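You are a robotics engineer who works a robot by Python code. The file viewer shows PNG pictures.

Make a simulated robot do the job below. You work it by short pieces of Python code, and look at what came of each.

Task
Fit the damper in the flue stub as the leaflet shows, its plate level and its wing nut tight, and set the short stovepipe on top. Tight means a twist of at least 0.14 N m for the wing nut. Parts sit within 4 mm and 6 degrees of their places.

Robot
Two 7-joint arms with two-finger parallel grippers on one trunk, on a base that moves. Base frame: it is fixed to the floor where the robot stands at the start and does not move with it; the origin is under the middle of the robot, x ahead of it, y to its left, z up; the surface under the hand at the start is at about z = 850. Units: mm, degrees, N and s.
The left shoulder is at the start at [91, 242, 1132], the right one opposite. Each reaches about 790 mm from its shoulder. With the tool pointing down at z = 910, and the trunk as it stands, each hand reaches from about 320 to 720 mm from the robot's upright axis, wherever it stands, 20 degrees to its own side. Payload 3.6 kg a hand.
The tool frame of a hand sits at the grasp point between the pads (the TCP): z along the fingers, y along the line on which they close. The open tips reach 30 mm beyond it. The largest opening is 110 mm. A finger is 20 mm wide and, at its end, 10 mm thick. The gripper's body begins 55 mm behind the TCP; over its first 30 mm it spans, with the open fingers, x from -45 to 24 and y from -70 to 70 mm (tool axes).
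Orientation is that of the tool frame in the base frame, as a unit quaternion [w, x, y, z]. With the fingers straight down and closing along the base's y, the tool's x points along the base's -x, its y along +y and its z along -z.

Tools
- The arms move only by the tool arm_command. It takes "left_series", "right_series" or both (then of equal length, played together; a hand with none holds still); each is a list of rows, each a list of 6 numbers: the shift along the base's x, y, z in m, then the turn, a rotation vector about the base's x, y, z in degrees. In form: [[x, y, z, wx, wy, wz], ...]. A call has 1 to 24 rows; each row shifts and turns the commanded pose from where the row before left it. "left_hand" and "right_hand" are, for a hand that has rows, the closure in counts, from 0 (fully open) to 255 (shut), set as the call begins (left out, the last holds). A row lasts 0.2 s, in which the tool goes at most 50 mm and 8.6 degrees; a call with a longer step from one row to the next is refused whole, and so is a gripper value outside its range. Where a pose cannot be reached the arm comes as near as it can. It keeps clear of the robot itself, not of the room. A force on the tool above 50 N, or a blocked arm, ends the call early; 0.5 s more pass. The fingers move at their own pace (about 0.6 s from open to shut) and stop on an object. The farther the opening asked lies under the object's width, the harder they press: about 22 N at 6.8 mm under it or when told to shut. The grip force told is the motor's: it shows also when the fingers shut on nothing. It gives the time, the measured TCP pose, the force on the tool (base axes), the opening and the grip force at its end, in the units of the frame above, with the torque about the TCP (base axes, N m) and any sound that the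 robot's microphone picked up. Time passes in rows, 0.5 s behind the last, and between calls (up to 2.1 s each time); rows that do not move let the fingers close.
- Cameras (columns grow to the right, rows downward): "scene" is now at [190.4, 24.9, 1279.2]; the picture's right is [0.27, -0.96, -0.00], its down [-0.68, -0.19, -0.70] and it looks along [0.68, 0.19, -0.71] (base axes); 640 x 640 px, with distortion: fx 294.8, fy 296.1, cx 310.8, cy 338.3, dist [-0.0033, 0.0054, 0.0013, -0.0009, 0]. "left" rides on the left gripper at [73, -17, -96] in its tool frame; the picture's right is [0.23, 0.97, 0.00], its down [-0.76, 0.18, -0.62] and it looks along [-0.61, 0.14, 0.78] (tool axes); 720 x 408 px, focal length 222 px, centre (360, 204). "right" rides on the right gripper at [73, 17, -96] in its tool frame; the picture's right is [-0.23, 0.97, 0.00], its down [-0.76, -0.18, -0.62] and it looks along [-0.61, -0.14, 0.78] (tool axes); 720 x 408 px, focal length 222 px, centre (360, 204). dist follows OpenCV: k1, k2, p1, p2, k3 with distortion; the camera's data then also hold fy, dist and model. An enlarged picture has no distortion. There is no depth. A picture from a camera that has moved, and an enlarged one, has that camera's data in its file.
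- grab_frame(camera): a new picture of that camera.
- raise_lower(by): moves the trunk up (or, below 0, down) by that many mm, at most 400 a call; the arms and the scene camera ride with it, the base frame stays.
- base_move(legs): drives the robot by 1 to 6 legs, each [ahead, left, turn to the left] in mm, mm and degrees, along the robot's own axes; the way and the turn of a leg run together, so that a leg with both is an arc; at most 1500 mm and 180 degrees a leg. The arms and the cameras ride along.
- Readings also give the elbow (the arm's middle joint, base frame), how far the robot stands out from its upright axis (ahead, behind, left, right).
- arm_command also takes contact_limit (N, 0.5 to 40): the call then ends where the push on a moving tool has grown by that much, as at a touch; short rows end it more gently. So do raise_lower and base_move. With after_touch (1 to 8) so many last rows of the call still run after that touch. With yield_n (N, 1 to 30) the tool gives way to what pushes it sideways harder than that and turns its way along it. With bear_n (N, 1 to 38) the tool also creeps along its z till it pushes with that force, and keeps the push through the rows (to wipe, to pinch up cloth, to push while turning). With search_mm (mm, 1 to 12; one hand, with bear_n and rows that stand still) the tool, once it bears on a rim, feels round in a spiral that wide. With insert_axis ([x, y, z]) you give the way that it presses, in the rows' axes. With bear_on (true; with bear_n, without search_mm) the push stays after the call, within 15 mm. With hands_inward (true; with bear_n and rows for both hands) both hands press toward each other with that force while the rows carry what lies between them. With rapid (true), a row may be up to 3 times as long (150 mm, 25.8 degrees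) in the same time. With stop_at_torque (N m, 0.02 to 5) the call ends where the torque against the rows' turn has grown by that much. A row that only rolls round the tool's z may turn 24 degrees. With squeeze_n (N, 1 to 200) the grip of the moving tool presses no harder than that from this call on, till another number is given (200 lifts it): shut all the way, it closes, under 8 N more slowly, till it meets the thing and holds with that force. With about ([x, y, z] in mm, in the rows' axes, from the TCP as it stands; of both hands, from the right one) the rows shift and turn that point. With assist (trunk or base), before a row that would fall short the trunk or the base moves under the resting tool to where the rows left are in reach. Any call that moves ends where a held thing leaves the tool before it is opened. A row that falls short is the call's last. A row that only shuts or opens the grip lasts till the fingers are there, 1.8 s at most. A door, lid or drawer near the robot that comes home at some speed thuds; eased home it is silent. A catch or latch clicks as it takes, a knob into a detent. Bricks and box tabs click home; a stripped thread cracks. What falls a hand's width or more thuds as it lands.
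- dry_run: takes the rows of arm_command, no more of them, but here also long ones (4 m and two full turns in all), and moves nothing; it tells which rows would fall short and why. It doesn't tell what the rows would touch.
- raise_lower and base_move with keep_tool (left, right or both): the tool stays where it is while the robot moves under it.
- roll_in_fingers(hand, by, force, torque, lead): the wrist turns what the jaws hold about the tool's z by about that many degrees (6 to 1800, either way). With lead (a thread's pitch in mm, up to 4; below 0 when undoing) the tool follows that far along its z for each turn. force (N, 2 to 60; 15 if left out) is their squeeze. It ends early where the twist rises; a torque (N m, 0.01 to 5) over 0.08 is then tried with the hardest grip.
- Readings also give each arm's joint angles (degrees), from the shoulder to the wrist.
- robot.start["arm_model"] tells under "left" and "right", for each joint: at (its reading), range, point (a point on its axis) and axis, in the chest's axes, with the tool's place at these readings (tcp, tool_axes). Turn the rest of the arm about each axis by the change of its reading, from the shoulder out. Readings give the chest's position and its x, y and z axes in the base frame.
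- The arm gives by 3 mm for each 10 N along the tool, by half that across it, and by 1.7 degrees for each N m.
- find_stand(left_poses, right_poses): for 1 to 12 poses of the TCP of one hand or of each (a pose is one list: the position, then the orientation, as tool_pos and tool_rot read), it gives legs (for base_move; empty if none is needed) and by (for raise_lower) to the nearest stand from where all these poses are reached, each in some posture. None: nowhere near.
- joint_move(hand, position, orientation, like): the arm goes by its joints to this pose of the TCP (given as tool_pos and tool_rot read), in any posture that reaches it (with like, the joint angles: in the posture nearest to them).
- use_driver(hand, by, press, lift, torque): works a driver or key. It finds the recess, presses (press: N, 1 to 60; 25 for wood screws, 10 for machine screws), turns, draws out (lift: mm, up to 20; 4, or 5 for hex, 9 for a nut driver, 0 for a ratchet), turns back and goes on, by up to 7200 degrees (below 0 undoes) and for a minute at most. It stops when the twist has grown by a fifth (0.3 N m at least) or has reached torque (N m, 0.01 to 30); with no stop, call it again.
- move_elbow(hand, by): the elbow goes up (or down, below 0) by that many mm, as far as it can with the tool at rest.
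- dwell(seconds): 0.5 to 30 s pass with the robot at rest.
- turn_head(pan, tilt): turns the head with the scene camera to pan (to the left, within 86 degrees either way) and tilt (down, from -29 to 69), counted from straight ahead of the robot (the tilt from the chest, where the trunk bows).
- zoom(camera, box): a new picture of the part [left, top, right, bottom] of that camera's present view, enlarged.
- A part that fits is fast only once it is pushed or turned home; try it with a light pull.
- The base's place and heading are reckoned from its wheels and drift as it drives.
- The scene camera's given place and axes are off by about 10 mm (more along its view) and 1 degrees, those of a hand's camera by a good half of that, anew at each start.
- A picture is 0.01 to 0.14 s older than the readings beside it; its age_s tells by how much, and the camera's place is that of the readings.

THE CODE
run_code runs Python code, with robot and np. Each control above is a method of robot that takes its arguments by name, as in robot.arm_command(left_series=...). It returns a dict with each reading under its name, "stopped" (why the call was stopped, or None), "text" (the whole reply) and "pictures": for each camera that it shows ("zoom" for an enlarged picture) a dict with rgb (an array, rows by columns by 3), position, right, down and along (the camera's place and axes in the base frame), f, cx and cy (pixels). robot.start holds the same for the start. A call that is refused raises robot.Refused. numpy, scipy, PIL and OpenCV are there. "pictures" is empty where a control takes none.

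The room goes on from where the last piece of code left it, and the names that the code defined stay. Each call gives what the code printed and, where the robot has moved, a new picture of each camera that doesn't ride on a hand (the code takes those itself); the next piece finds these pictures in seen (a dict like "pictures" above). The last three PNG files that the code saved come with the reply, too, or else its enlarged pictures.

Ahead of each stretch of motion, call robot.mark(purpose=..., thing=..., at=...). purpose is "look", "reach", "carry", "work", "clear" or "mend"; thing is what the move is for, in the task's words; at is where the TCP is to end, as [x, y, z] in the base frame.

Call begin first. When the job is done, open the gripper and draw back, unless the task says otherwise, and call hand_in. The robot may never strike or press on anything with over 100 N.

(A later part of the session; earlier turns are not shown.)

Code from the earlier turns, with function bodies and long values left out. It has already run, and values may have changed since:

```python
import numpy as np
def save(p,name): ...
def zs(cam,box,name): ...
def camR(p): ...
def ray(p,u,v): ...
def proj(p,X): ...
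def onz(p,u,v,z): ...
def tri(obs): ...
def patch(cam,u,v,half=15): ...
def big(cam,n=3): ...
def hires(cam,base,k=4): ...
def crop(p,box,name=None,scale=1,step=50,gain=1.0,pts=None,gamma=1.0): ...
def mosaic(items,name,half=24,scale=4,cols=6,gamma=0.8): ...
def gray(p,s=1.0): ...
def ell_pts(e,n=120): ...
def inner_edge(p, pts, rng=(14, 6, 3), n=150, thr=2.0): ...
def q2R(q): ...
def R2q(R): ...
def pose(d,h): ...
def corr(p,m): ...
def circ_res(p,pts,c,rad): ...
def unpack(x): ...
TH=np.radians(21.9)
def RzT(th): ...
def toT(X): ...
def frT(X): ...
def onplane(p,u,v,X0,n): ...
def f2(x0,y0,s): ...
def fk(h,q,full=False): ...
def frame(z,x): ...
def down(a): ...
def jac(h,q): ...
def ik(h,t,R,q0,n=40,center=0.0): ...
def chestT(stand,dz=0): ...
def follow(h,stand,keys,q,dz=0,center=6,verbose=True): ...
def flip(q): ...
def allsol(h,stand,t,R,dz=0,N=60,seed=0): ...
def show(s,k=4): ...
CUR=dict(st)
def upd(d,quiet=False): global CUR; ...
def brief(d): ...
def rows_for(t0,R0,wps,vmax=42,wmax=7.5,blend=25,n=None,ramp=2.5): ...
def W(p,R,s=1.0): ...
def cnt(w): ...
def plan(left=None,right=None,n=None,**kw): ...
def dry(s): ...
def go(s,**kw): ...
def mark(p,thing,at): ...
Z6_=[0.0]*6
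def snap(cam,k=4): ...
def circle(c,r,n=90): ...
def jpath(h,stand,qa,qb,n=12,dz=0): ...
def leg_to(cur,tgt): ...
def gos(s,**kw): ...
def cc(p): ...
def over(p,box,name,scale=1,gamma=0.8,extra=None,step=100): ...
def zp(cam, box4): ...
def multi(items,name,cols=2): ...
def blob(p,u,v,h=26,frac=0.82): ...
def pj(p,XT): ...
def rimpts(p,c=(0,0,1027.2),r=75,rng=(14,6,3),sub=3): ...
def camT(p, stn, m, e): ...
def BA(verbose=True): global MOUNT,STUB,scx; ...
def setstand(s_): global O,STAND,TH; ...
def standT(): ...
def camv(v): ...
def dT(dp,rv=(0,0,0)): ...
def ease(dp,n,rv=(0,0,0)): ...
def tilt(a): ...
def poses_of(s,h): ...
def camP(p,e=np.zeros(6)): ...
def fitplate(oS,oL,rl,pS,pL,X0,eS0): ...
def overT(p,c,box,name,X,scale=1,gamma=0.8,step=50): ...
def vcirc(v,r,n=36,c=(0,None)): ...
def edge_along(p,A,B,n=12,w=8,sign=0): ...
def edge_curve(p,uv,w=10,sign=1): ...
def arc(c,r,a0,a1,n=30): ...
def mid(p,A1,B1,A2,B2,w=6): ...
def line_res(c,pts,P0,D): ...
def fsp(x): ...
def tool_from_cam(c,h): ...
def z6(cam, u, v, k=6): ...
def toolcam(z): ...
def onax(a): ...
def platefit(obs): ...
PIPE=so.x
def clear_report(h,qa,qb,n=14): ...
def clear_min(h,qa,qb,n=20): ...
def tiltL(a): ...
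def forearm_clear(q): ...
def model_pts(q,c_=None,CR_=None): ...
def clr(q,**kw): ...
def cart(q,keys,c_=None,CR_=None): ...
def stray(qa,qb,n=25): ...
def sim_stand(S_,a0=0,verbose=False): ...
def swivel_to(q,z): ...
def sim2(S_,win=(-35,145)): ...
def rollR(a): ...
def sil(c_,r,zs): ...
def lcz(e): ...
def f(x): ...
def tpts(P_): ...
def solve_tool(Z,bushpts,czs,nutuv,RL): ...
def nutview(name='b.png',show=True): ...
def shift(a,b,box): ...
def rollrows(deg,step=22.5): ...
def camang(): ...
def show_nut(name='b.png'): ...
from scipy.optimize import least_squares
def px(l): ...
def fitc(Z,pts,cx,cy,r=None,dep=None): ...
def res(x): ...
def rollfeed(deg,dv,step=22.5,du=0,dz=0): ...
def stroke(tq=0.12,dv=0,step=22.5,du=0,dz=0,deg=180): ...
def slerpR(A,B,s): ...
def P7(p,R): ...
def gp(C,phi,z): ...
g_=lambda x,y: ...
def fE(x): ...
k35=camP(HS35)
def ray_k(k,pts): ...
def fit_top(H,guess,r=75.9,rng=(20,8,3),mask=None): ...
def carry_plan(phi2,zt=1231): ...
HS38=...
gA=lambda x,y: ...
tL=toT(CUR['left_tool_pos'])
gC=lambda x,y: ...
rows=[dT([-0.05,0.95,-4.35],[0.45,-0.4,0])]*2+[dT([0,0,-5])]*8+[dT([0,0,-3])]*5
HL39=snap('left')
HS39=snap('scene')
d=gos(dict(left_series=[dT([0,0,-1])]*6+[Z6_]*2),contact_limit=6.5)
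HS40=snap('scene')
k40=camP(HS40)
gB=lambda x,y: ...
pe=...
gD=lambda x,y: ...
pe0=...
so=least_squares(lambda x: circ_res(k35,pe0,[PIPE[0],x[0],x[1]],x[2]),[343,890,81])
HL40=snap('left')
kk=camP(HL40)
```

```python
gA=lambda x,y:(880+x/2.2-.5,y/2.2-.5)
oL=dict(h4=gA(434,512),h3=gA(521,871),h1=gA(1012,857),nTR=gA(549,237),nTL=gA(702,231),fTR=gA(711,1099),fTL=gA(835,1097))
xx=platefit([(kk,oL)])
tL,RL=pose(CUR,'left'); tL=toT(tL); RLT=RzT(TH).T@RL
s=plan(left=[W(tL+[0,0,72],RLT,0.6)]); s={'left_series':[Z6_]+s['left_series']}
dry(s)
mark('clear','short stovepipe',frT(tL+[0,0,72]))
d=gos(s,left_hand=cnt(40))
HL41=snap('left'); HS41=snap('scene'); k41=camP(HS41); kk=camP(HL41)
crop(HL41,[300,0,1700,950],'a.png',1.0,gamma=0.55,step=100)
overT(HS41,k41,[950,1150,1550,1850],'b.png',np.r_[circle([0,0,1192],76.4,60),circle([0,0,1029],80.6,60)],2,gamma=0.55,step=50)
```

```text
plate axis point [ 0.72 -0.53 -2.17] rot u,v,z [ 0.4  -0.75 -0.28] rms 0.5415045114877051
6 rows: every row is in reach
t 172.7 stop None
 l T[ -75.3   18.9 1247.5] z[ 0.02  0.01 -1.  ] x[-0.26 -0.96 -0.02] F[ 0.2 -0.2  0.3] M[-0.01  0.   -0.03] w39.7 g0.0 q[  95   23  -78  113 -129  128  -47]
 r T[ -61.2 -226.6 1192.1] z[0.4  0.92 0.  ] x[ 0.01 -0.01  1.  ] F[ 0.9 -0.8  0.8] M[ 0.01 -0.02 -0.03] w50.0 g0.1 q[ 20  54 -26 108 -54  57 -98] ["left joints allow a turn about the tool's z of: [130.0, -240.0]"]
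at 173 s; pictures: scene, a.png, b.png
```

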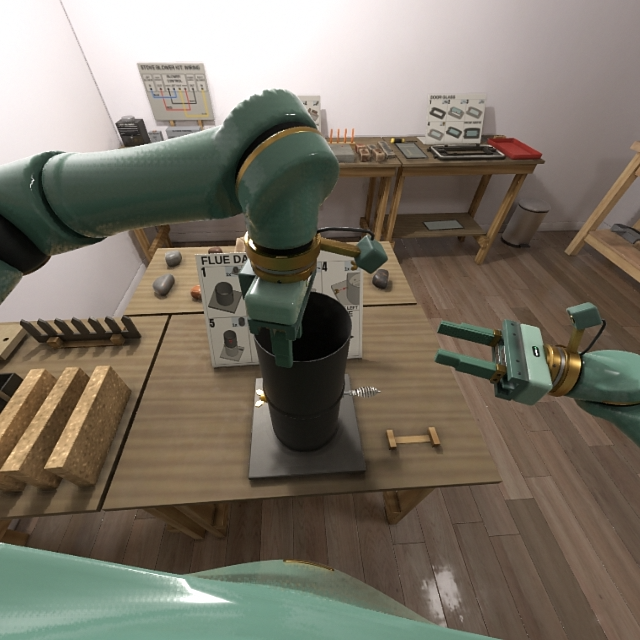

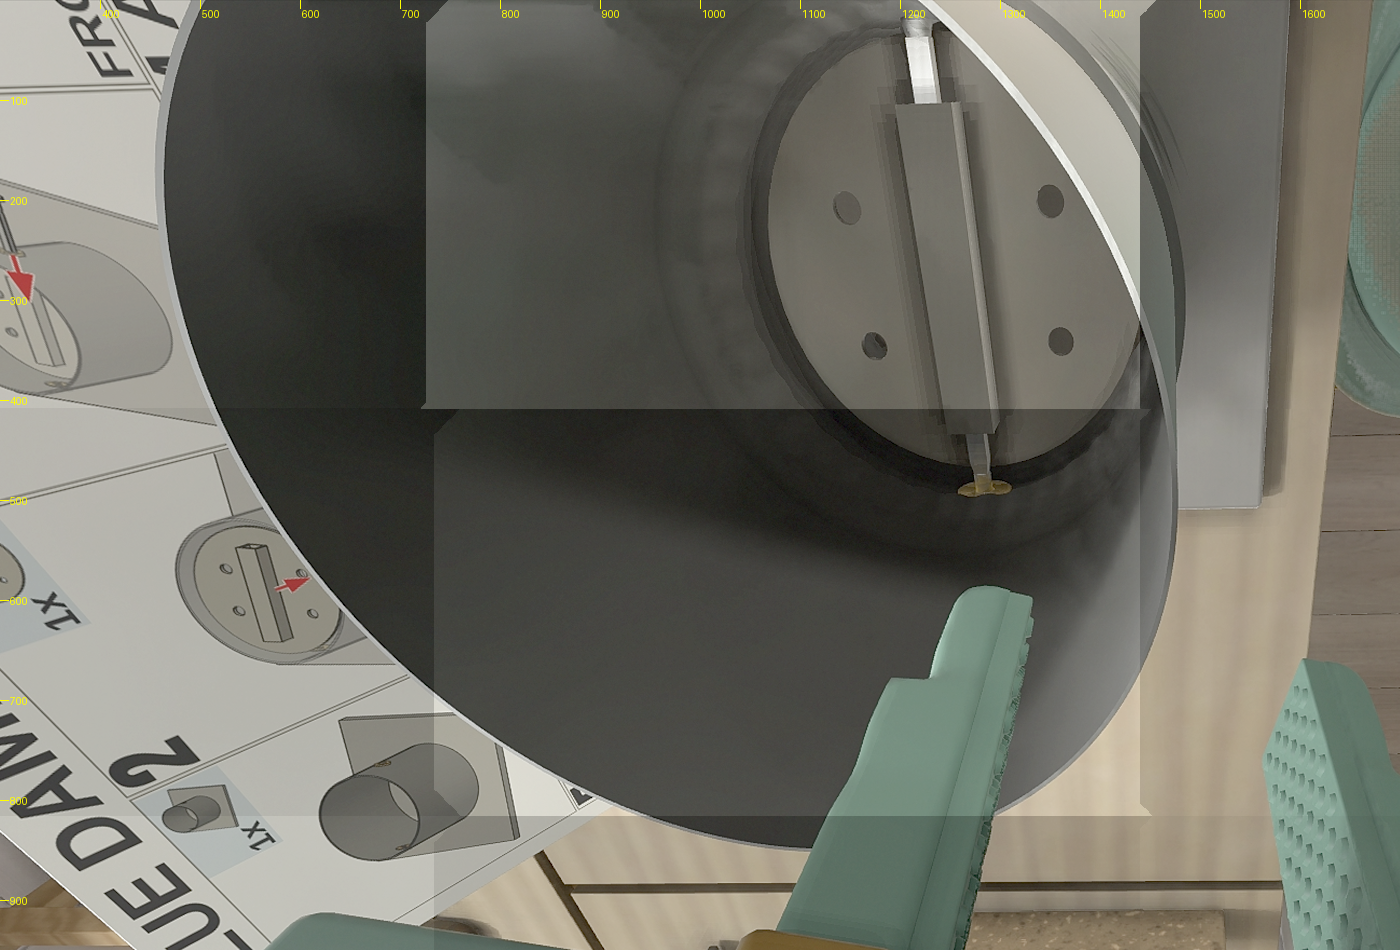

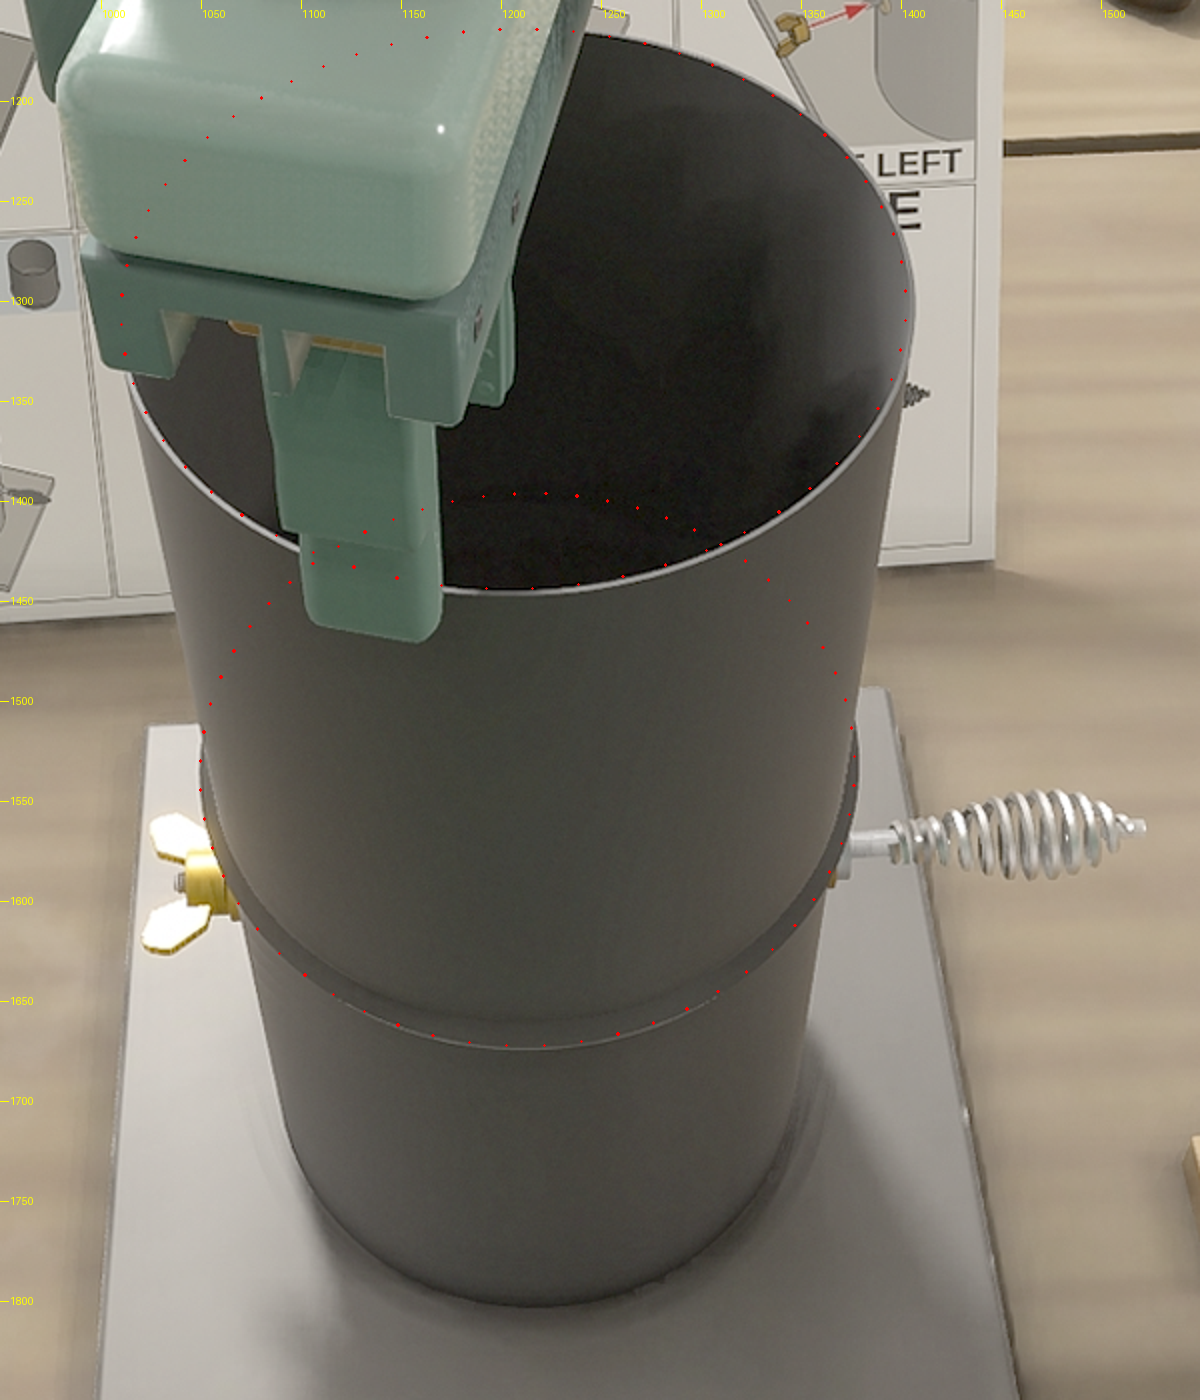

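```python
gA=lambda x,y:(300+x-.5,y-.5)
oL=dict(h4=gA(847,208),h3=gA(874,346),h1=gA(1060,341),h2=gA(1050,201),nTR=gA(895,104),nTL=gA(951,103),fTR=gA(946,433),fTL=gA(993,433))
xx=platefit([(kk,oL)])
x_,pts,r_=fit_top(HL41,[0,-76,55]); tL,RL=pose(CUR,'left'); tL=toT(tL); RLT=RzT(TH).T@RL
print('pipe top',tL+RLT@x_,len(pts),r_)
tgt=np.array([-90,190,1240])
s=plan(left=[W(tL+[-10,70,4],RLT),W(tgt,RLT)]); dry(s)
mark('clear','short stovepipe',frT(tgt))
d=gos(s)
HS42=snap('scene')
crop(HS42,[300,900,1900,2100],'a.png',0.9,gamma=0.7,step=100)
print(shift(HS41,HS42,[1010,1540,1075,1640]),shift(HS38,HS42,[1010,1540,1050,1640]),shift(HS41,HS42,[1380,1530,1540,1610]))
```

```text
plate axis point [-0.09 -0.23 -2.26] rot u,v,z [ 0.19  0.05 -0.17] rms 0.402662256349856
pipe top [  -1.48   -1.68 1192.88] 86 0.3128777504488056
7 rows: every row is in reach
t 174.5 stop None
 l T[ -90.3  188.7 1240.4] z[ 0.02  0.01 -1.  ] x[-0.26 -0.96 -0.02] F[-0.1 -0.6  0.1] M[-0.    0.02  0.02] w39.7 g0.1 q[  94   57  -74  136 -123  127  -58]
 r T[ -61.2 -226.6 1192.1] z[0.41 0.91 0.  ] x[ 0.01 -0.01  1.  ] F[-0.5 -0.1  0.3] M[0. 0. 0.] w50.0 g0.0 q[ 20  55 -26 108 -54  57 -97] ["left joints allow a turn about the tool's z of: [120.0, -250.0]"]
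[-0.04 -0.9 ] [-0.14 -2.96] [ 0.49 -0.87]
at 174 s; pictures: scene, a.png
```

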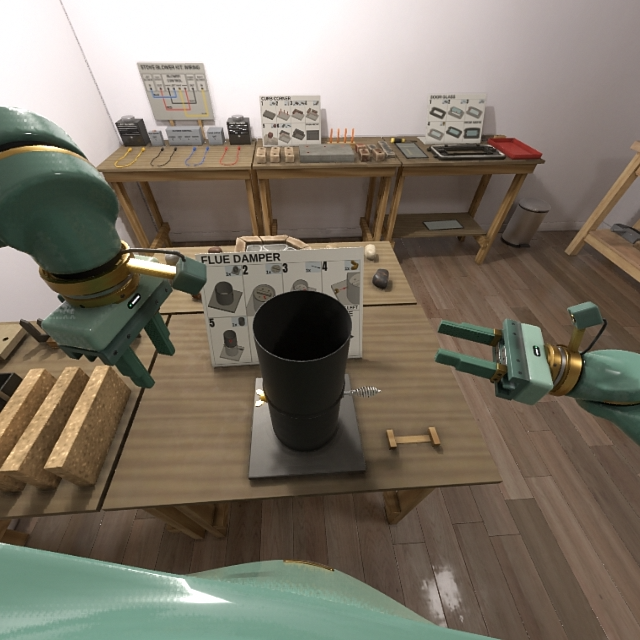

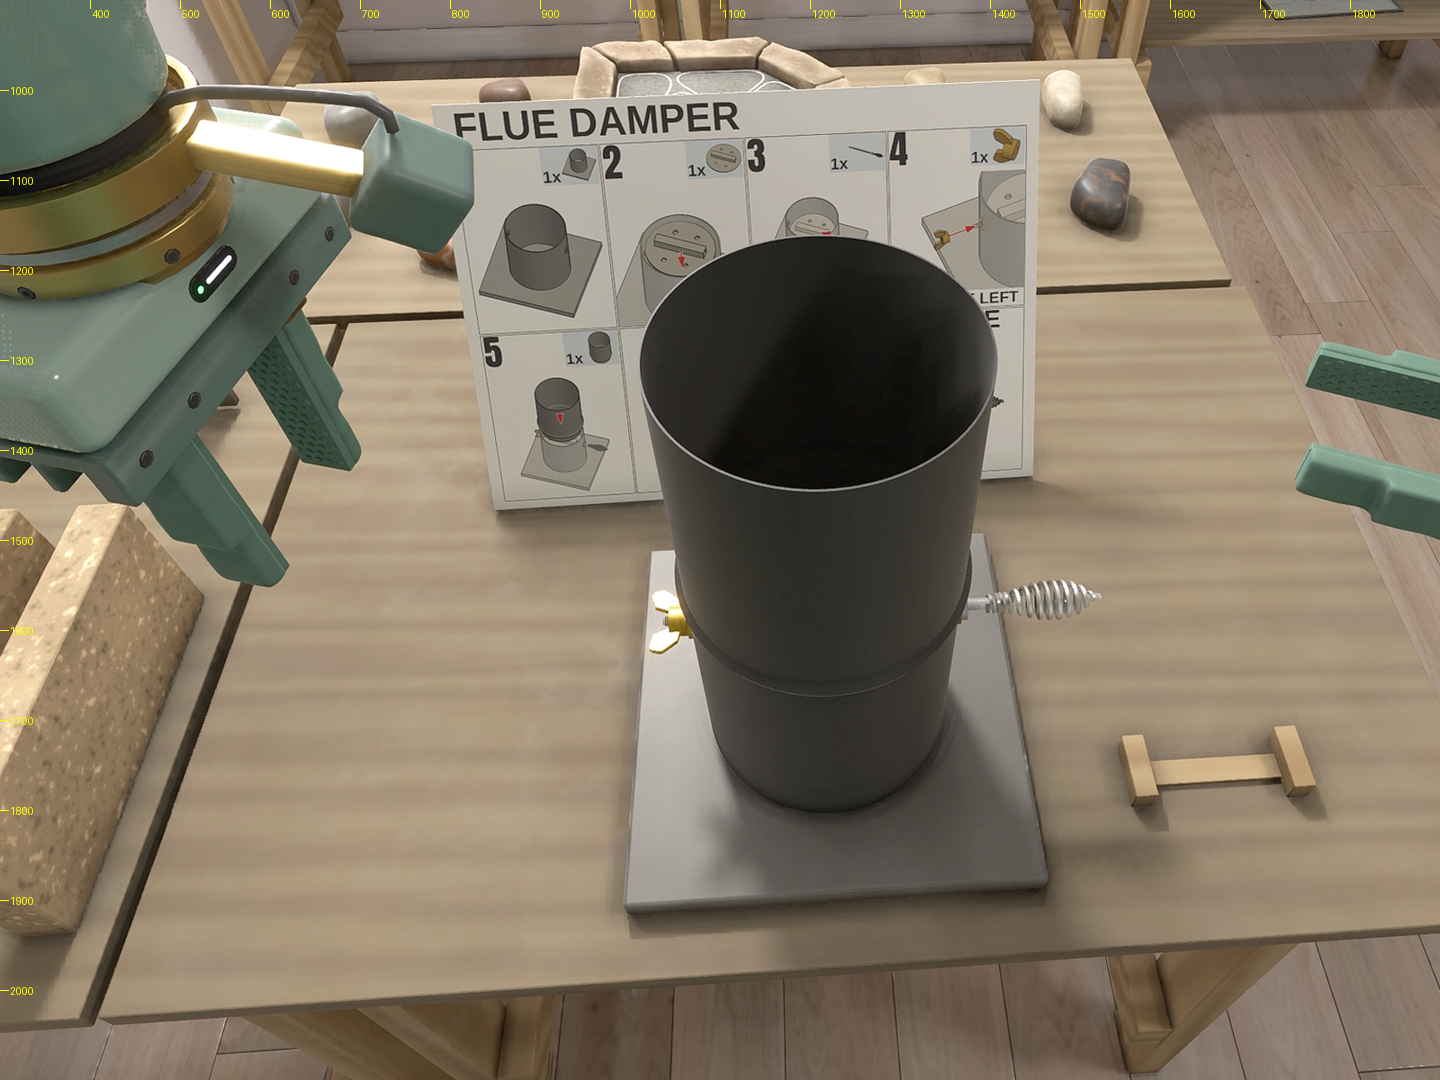

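Request:
hand_in()

```text
Handed in.
```

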